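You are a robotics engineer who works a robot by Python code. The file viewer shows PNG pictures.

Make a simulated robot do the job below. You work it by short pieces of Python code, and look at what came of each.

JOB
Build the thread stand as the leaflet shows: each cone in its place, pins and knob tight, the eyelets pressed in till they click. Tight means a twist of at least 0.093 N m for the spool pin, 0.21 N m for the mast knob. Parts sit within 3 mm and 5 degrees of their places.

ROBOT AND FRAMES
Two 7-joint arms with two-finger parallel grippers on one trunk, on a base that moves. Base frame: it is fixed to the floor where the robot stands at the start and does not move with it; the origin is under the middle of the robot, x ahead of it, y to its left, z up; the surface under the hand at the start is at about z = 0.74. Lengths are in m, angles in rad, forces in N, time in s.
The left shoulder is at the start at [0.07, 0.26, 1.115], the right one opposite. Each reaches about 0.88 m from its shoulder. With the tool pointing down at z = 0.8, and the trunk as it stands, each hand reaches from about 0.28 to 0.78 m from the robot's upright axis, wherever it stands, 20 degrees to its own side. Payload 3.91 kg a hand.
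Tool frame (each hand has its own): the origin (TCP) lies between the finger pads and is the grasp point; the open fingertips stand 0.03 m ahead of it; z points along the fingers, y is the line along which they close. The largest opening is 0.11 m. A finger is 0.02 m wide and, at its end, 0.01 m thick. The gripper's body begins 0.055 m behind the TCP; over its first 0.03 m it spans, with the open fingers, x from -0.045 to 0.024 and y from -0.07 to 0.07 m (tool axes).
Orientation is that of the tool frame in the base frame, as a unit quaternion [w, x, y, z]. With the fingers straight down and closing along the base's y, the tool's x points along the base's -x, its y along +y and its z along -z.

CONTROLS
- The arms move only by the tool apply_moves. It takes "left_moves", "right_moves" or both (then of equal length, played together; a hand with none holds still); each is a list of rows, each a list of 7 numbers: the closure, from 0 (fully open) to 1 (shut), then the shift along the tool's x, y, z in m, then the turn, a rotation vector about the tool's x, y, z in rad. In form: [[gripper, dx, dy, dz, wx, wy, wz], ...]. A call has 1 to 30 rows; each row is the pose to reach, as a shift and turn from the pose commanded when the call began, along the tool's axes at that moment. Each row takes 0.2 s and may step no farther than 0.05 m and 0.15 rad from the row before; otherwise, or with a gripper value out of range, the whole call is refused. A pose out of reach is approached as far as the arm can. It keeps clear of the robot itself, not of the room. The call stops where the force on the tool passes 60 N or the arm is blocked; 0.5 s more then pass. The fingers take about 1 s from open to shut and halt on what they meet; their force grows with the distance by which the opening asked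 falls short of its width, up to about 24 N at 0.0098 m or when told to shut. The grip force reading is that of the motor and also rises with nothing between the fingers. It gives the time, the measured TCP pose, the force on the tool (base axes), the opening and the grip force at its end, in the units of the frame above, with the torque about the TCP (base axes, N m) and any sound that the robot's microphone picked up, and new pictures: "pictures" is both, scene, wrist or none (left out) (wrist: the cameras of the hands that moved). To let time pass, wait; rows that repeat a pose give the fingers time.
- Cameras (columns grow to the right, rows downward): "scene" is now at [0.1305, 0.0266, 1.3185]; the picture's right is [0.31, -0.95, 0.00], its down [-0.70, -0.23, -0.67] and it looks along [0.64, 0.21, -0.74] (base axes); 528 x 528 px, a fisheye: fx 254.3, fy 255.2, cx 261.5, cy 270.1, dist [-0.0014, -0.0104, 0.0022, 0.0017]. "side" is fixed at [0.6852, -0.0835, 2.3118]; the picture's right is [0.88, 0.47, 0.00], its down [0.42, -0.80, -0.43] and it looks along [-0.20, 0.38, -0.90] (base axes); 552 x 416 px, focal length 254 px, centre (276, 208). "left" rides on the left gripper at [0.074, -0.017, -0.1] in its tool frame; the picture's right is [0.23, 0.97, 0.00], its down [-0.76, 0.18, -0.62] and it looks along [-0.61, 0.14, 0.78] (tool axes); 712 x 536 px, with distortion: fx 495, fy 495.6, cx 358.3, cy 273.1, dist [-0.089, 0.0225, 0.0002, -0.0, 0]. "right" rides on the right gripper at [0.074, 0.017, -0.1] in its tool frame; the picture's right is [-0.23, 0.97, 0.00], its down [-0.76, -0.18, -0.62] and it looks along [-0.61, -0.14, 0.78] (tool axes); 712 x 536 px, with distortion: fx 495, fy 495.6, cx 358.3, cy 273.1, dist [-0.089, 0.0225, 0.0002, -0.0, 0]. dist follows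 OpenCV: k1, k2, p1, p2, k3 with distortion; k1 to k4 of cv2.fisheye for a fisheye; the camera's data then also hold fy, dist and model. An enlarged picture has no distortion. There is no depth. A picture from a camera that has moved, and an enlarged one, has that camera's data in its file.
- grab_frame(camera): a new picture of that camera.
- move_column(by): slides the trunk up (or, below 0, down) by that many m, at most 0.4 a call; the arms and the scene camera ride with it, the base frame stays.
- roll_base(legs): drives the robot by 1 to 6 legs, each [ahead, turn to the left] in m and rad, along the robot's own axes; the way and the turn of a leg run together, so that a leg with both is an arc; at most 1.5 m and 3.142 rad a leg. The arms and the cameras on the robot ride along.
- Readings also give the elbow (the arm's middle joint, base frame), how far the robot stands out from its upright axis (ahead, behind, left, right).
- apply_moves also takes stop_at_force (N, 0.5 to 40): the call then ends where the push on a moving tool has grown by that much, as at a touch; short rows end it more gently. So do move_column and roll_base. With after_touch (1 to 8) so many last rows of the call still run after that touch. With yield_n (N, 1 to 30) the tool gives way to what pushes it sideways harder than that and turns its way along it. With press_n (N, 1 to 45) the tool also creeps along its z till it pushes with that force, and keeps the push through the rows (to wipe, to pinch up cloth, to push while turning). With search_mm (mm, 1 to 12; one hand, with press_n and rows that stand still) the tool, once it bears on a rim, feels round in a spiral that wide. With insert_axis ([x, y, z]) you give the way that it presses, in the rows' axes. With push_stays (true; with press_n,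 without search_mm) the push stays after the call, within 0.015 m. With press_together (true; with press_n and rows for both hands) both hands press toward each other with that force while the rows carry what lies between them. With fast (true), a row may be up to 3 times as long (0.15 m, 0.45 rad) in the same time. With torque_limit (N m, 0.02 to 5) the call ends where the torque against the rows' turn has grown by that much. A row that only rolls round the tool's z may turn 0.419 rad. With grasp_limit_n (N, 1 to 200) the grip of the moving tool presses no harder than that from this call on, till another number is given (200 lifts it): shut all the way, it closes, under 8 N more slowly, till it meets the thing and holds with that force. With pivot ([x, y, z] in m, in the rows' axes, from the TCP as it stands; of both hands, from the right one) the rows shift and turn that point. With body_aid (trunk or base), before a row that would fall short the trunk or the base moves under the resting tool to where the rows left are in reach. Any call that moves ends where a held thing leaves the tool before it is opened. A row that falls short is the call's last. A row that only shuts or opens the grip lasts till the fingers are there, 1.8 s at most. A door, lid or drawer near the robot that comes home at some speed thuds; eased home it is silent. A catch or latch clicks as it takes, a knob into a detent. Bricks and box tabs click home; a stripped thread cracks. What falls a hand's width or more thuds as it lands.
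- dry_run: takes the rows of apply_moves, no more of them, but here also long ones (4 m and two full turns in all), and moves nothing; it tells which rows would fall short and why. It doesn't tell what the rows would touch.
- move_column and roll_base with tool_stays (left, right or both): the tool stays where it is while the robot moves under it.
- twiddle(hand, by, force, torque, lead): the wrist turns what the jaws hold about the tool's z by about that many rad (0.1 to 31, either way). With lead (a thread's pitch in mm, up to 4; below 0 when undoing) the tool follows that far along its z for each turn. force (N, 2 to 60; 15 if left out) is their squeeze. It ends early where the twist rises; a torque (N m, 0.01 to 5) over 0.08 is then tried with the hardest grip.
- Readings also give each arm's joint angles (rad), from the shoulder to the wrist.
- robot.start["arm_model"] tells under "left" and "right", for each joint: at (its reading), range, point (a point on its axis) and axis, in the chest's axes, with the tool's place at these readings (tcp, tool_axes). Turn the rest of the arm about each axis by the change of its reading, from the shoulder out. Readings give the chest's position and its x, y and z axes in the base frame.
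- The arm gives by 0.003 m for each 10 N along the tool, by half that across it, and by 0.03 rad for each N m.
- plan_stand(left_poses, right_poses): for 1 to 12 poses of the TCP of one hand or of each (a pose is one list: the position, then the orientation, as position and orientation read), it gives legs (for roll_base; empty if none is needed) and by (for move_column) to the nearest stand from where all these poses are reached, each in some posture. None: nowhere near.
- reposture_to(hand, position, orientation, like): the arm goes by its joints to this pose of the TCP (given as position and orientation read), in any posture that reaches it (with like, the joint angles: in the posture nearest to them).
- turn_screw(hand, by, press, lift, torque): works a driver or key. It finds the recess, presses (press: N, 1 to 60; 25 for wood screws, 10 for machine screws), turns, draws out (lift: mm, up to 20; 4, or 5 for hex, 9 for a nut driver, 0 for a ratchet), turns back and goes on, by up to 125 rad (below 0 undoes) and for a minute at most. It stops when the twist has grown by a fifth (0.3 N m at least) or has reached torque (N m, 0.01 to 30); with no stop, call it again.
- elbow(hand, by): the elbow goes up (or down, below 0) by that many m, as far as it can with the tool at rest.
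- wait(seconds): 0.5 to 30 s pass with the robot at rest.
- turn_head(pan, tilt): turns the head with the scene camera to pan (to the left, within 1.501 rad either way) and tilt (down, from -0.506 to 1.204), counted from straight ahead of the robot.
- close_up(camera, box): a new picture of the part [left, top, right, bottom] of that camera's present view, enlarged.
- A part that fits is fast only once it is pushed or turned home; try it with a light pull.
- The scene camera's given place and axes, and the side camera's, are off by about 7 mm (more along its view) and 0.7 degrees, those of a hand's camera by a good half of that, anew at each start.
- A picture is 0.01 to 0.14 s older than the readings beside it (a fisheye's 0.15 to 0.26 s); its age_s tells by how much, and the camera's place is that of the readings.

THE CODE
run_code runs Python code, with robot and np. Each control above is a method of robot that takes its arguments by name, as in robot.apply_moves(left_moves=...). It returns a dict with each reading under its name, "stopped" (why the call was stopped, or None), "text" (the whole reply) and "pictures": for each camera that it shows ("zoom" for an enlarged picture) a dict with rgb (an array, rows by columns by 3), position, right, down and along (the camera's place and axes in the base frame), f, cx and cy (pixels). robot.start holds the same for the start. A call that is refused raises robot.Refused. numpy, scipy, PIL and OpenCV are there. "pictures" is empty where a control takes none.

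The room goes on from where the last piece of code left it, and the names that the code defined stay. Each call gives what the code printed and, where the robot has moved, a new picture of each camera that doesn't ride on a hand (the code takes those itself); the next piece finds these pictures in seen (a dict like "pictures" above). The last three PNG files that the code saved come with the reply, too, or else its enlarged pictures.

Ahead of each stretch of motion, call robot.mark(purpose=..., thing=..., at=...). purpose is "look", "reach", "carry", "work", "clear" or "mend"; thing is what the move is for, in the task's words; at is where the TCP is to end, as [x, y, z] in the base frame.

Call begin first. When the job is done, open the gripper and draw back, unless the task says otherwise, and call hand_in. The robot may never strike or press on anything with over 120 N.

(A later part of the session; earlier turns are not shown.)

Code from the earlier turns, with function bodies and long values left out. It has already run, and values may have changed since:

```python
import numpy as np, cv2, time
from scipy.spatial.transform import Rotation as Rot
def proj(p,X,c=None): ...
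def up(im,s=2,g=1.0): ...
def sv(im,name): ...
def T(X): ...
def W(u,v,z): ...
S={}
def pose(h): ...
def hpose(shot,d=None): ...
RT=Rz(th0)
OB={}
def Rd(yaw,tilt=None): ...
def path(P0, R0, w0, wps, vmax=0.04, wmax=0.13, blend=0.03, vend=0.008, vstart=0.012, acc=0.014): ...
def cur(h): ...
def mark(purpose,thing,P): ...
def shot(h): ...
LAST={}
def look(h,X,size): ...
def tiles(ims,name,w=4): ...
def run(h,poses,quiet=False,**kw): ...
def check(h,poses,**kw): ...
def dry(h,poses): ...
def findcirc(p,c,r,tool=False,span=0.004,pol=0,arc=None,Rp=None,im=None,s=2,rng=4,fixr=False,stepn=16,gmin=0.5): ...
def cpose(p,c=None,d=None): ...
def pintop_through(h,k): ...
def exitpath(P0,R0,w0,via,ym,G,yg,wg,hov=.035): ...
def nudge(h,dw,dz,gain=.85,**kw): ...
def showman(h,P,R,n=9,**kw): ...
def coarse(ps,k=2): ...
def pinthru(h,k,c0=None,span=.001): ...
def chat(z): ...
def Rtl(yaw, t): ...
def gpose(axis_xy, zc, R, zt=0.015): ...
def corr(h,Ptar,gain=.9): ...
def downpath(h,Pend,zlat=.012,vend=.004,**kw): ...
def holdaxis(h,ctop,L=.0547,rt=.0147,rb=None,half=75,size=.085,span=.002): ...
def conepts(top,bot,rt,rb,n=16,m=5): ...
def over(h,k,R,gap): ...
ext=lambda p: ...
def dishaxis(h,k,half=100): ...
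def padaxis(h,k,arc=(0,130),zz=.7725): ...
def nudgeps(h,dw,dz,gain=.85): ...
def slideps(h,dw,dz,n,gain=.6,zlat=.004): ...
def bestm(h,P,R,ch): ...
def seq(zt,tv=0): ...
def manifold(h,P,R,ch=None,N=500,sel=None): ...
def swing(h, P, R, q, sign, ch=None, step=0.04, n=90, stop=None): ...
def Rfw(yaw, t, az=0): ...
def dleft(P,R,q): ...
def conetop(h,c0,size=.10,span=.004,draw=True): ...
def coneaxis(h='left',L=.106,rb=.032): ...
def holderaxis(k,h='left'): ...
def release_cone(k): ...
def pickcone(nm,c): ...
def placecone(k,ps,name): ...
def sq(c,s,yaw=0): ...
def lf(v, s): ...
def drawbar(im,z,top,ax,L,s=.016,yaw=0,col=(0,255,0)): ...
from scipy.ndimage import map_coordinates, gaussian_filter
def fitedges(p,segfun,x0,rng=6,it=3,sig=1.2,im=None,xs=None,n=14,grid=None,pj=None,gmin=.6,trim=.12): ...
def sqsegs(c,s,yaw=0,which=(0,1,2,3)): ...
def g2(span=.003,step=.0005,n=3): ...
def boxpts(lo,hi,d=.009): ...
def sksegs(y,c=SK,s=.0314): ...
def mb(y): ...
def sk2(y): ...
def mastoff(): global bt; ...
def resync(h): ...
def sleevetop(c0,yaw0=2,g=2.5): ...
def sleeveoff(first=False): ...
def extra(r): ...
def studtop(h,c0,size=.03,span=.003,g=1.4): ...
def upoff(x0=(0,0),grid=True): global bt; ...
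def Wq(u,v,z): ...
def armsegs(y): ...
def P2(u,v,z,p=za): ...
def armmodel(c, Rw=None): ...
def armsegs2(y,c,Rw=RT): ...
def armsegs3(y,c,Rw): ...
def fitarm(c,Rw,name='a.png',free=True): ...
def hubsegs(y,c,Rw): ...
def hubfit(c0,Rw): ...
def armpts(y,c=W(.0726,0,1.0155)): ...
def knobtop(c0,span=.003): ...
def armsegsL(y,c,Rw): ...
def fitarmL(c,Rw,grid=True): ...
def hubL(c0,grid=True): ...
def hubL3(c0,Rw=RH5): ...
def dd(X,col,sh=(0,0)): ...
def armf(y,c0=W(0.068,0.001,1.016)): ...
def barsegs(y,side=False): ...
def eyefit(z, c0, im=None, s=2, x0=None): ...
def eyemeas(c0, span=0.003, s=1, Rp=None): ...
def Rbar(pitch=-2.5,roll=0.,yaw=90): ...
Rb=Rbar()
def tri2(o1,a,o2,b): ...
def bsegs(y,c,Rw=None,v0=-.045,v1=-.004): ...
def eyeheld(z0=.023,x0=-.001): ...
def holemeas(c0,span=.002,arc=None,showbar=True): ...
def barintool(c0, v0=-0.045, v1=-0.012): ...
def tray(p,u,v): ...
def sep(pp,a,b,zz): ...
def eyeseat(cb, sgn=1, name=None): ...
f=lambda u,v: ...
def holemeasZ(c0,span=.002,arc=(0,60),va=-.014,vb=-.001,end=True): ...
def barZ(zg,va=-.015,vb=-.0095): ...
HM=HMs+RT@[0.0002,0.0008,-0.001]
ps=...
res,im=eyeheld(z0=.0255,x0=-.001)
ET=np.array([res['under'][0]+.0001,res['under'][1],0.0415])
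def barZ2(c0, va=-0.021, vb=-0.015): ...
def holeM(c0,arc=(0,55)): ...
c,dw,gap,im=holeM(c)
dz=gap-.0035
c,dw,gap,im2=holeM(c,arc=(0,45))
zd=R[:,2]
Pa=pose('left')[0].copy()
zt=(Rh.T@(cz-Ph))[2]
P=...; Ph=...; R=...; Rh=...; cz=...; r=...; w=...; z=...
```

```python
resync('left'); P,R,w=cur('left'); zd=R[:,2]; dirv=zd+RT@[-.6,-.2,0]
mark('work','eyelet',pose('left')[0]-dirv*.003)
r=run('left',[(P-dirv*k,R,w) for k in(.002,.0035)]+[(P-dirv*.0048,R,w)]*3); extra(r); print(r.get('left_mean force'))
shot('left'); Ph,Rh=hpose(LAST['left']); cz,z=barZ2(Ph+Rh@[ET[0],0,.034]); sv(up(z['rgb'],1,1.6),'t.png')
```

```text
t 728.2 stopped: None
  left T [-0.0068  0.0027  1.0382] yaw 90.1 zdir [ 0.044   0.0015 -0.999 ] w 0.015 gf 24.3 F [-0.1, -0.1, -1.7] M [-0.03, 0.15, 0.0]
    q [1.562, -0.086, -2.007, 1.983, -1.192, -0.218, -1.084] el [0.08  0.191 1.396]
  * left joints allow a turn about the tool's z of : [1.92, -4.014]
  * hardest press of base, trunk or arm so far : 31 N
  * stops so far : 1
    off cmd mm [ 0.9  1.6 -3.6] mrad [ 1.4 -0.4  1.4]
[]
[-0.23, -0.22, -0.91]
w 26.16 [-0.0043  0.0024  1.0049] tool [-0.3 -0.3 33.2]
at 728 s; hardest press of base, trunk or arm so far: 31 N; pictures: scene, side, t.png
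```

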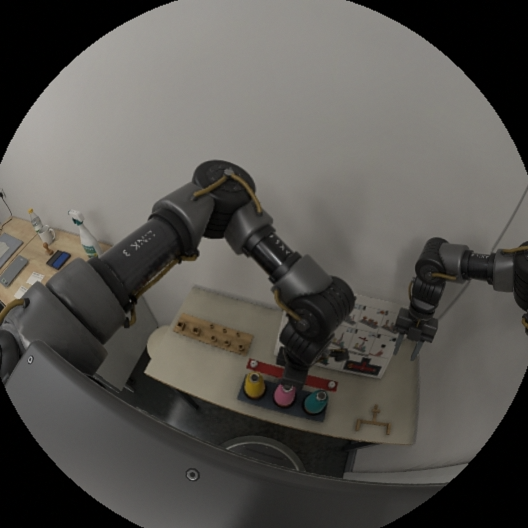

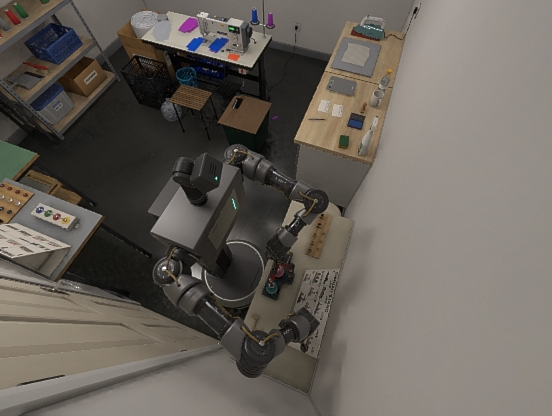

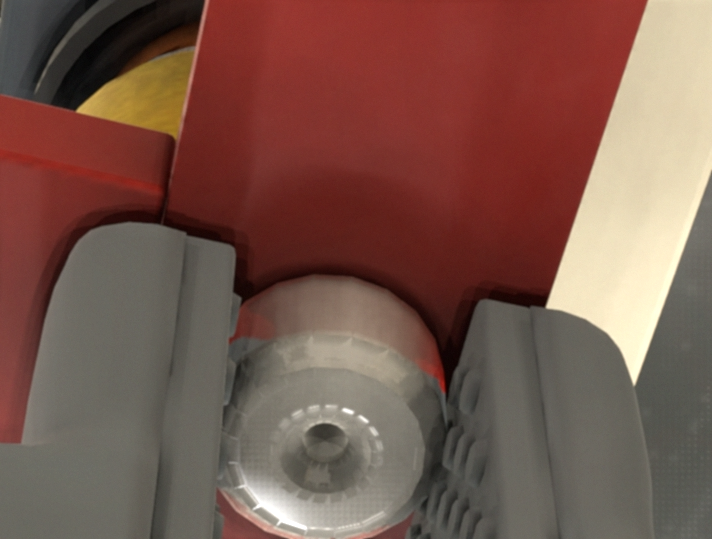

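```python
OB.pop('eye3',None); OB['eyeM']=('cyl',-0.005,0.002,1.0,1.015,0.008,0.008)
resync('left'); P,R,w=cur('left'); zd=R[:,2]
P1=P+zd*.0025+RT@[-.0012,-.0008,0]; Pend=W(0.06,0.27,1.08)
ps=[(P1,R,0.018),(P1,R,0.03)]+path(P1,R,0.03,[(P1-zd*.035,None,None,.015),(W(0.015,0.12,1.10),None,0.05,.06),(Pend,Rd(90),0.07)],vstart=.008,vend=.012)
print(len(ps),dry('left',ps)); check('left',ps[3:])
mark('clear','eyelet',Pend)
r=run('left',ps); extra(r)
shot('scene'); zs5=look('scene',W(0.02,0,0.92),0.34); sv(up(zs5['rgb'],2,1.7),'a.png')
```

```text
12 (0, 'every row is in reach')
 check left 9 rows; ik err max 0.0001 q end [ 1.72  0.71 -2.09  2.15 -1.16 -0.13 -1.74] | 
   margins [1.25 0.36 0.48 0.26 0.25 1.85 1.26] elbow v 0.2 0.48 z 1.43 1.45
t 731.8 stopped: None
  left T [0.0582 0.2714 1.0806] yaw 89.8 zdir [ 0.0015  0.0013 -1.    ] w 0.0702 gf 0.0 F [-0.6, -0.5, -0.9] M [0.0, 0.01, -0.03]
    q [1.707, 0.71, -2.079, 2.15, -1.164, -0.138, -1.742] el [0.015 0.478 1.446]
  * left joints allow a turn about the tool's z of : [1.222, -4.712]
  * hardest press of base, trunk or arm so far : 31 N
  * stops so far : 1
    off cmd mm [-1.8  1.4  0.6] mrad [ 1.3 -1.5 -2.9]
[]
at 732 s; hardest press of base, trunk or arm so far: 31 N; pictures: scene, side, a.png
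```

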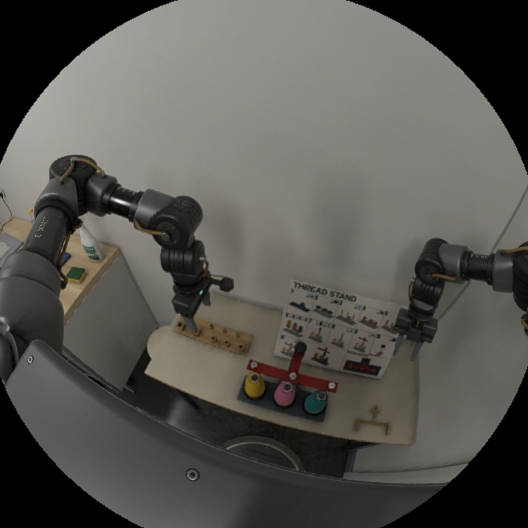

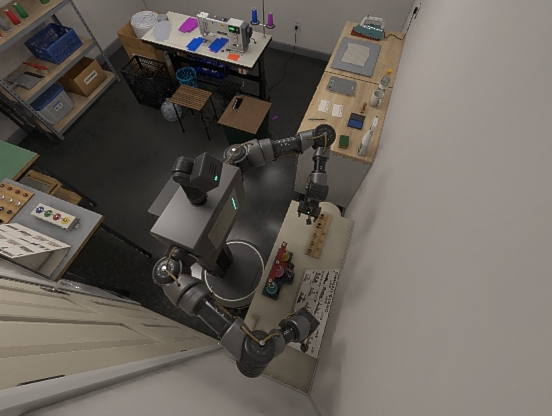

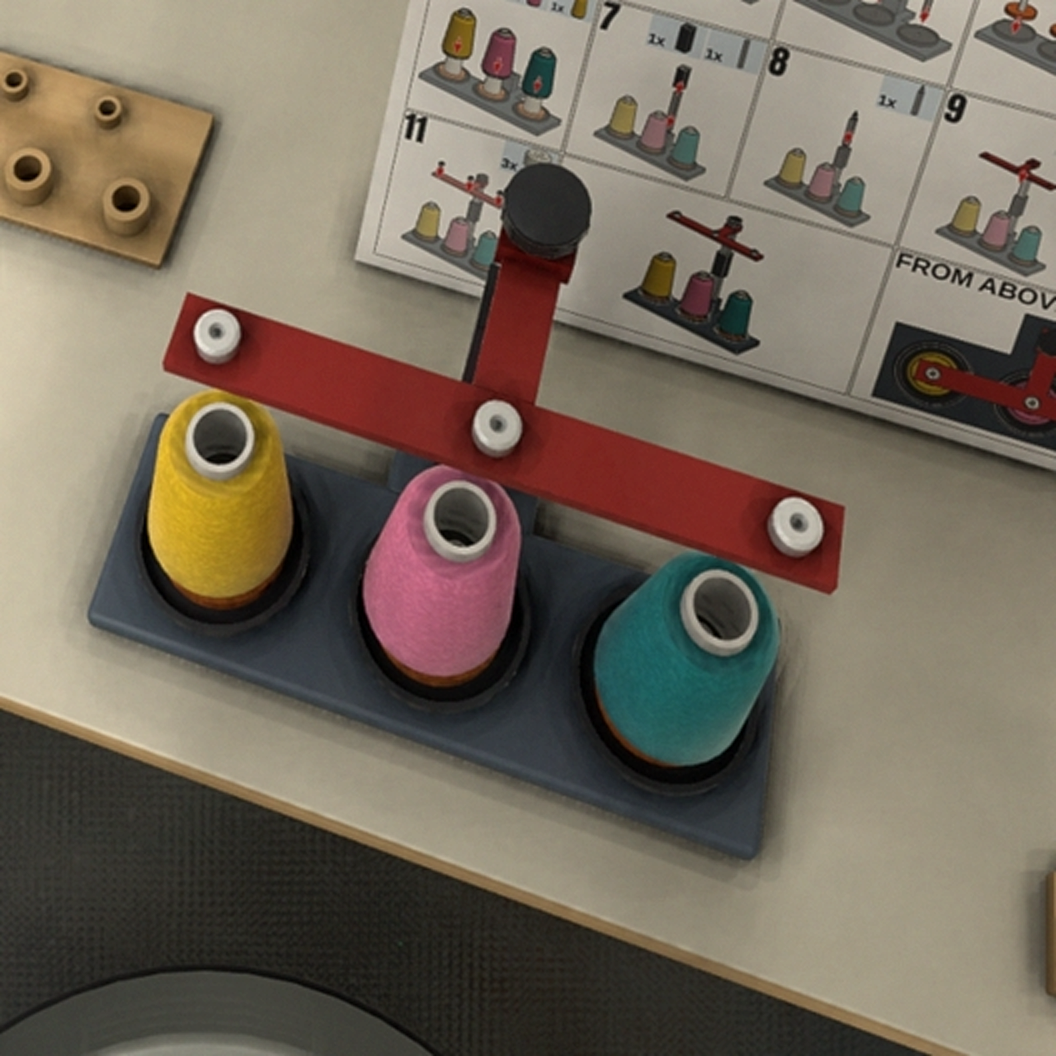

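```python
shot('scene'); shot('side')
E=[]
for v in(.101,.001,-.099):
    z=look('scene',W(-.006,v,1.01),.04); c,r_,n,_=findcirc(z,W(-.0066,v,1.012),.00795,span=.004,arc=(180,90),rng=4,fixr=True); E.append(T(c)); print('eyelet',T(c),n)
print('bar yaw deg %.1f'%np.degrees(np.arctan2(-(E[0][0]-E[2][0]),E[0][1]-E[2][1])))
z=look('scene',W(.068,.001,1.025),.06); c,r_,n,_=findcirc(z,W(.068,.001,1.032),.0153,span=.004,arc=(180,90),rng=4,fixr=True); print('knob',T(c),n); zk=z
for v in(.101,.001,-.099):
    z=look('scene',W(0,v,.885),.05); c,r_,n,_=findcirc(z,W(0,v,.889),.011,span=.004,rng=4); print('cone top',T(c),round(r_*1e3,1),n)
zl=look('scene',W(.21,-.16,.84),.36); zsd=look('side',W(0.05,0.03,.85),.55)
tiles([up(zk['rgb'],1,2.0),up(zl['rgb'],1,1.5)],'a.png',2); sv(up(zsd['rgb'],2,1.3),'b.png')
print(S['left_gripper_width'],S['right_gripper_width'],T(pose('left')[0]),T(pose('right')[0]))
```

```text
eyelet [-0.0051  0.1016  1.012 ] 60
eyelet [-0.006   0.0011  1.012 ] 60
eyelet [-0.0069 -0.0991  1.012 ] 60
bar yaw deg -0.5
knob [0.0674 0.001  1.032 ] 60
cone top [0.0011 0.1029 0.889 ] 10.8 120
cone top [0.001  0.0027 0.889 ] 10.8 120
cone top [-0.0005 -0.0994  0.889 ] 10.8 117
0.0702 0.0419 [0.0582 0.2714 1.0806] [ 0.1217 -0.2863  1.0484]
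at 732 s; hardest press of base, trunk or arm so far: 31 N; pictures: a.png, b.png
```

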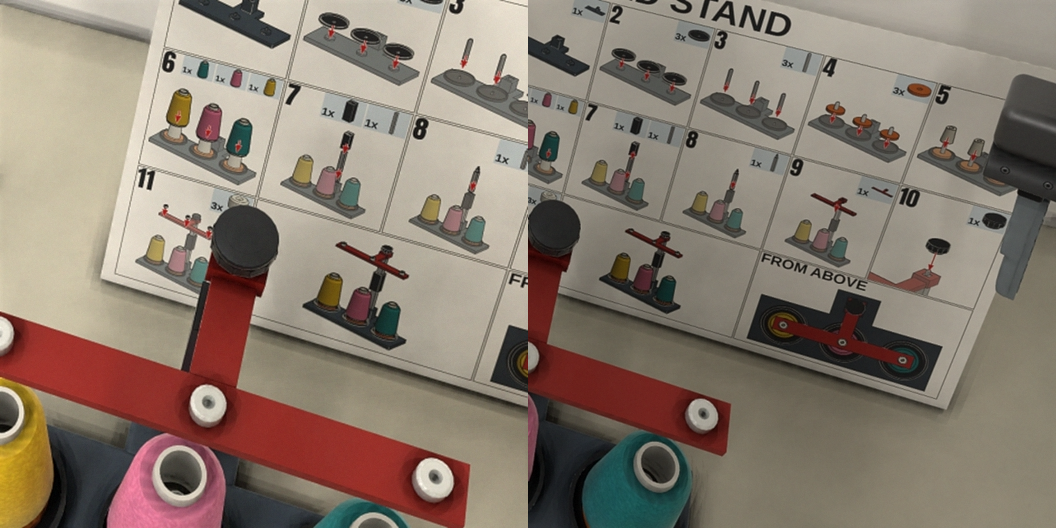

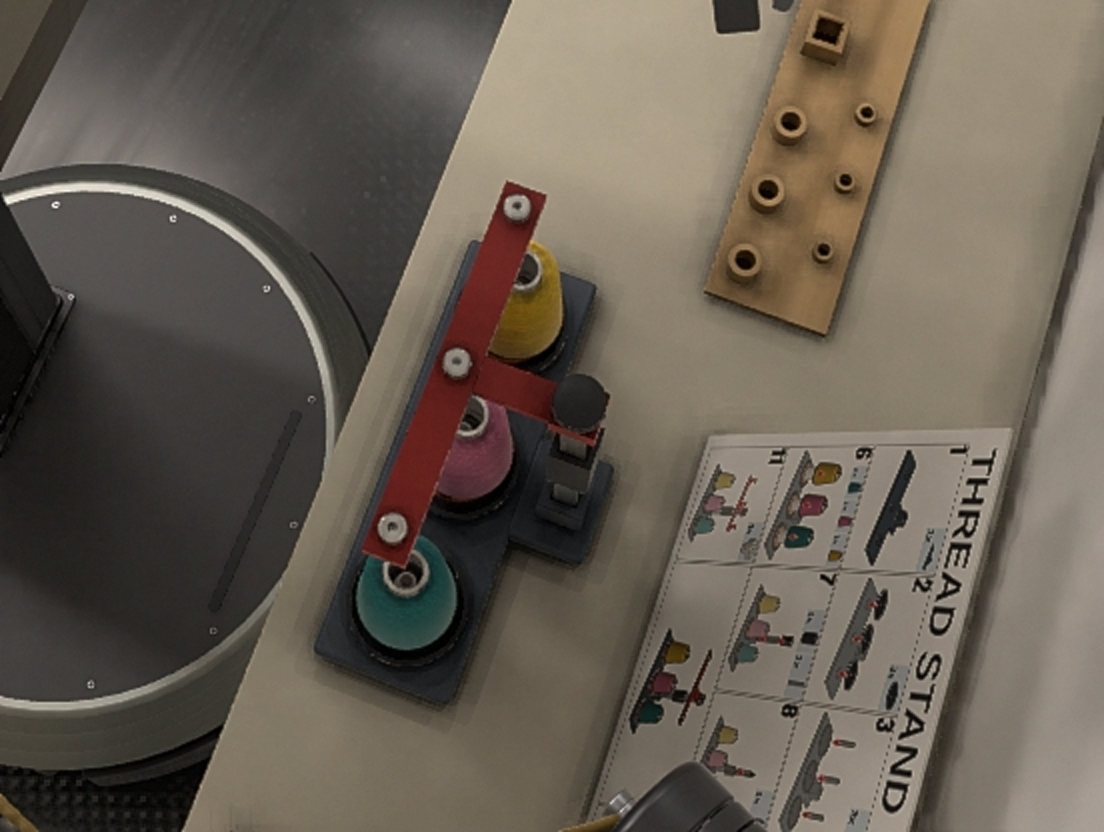

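Request:
hand_in()

```text
Handed in.
```

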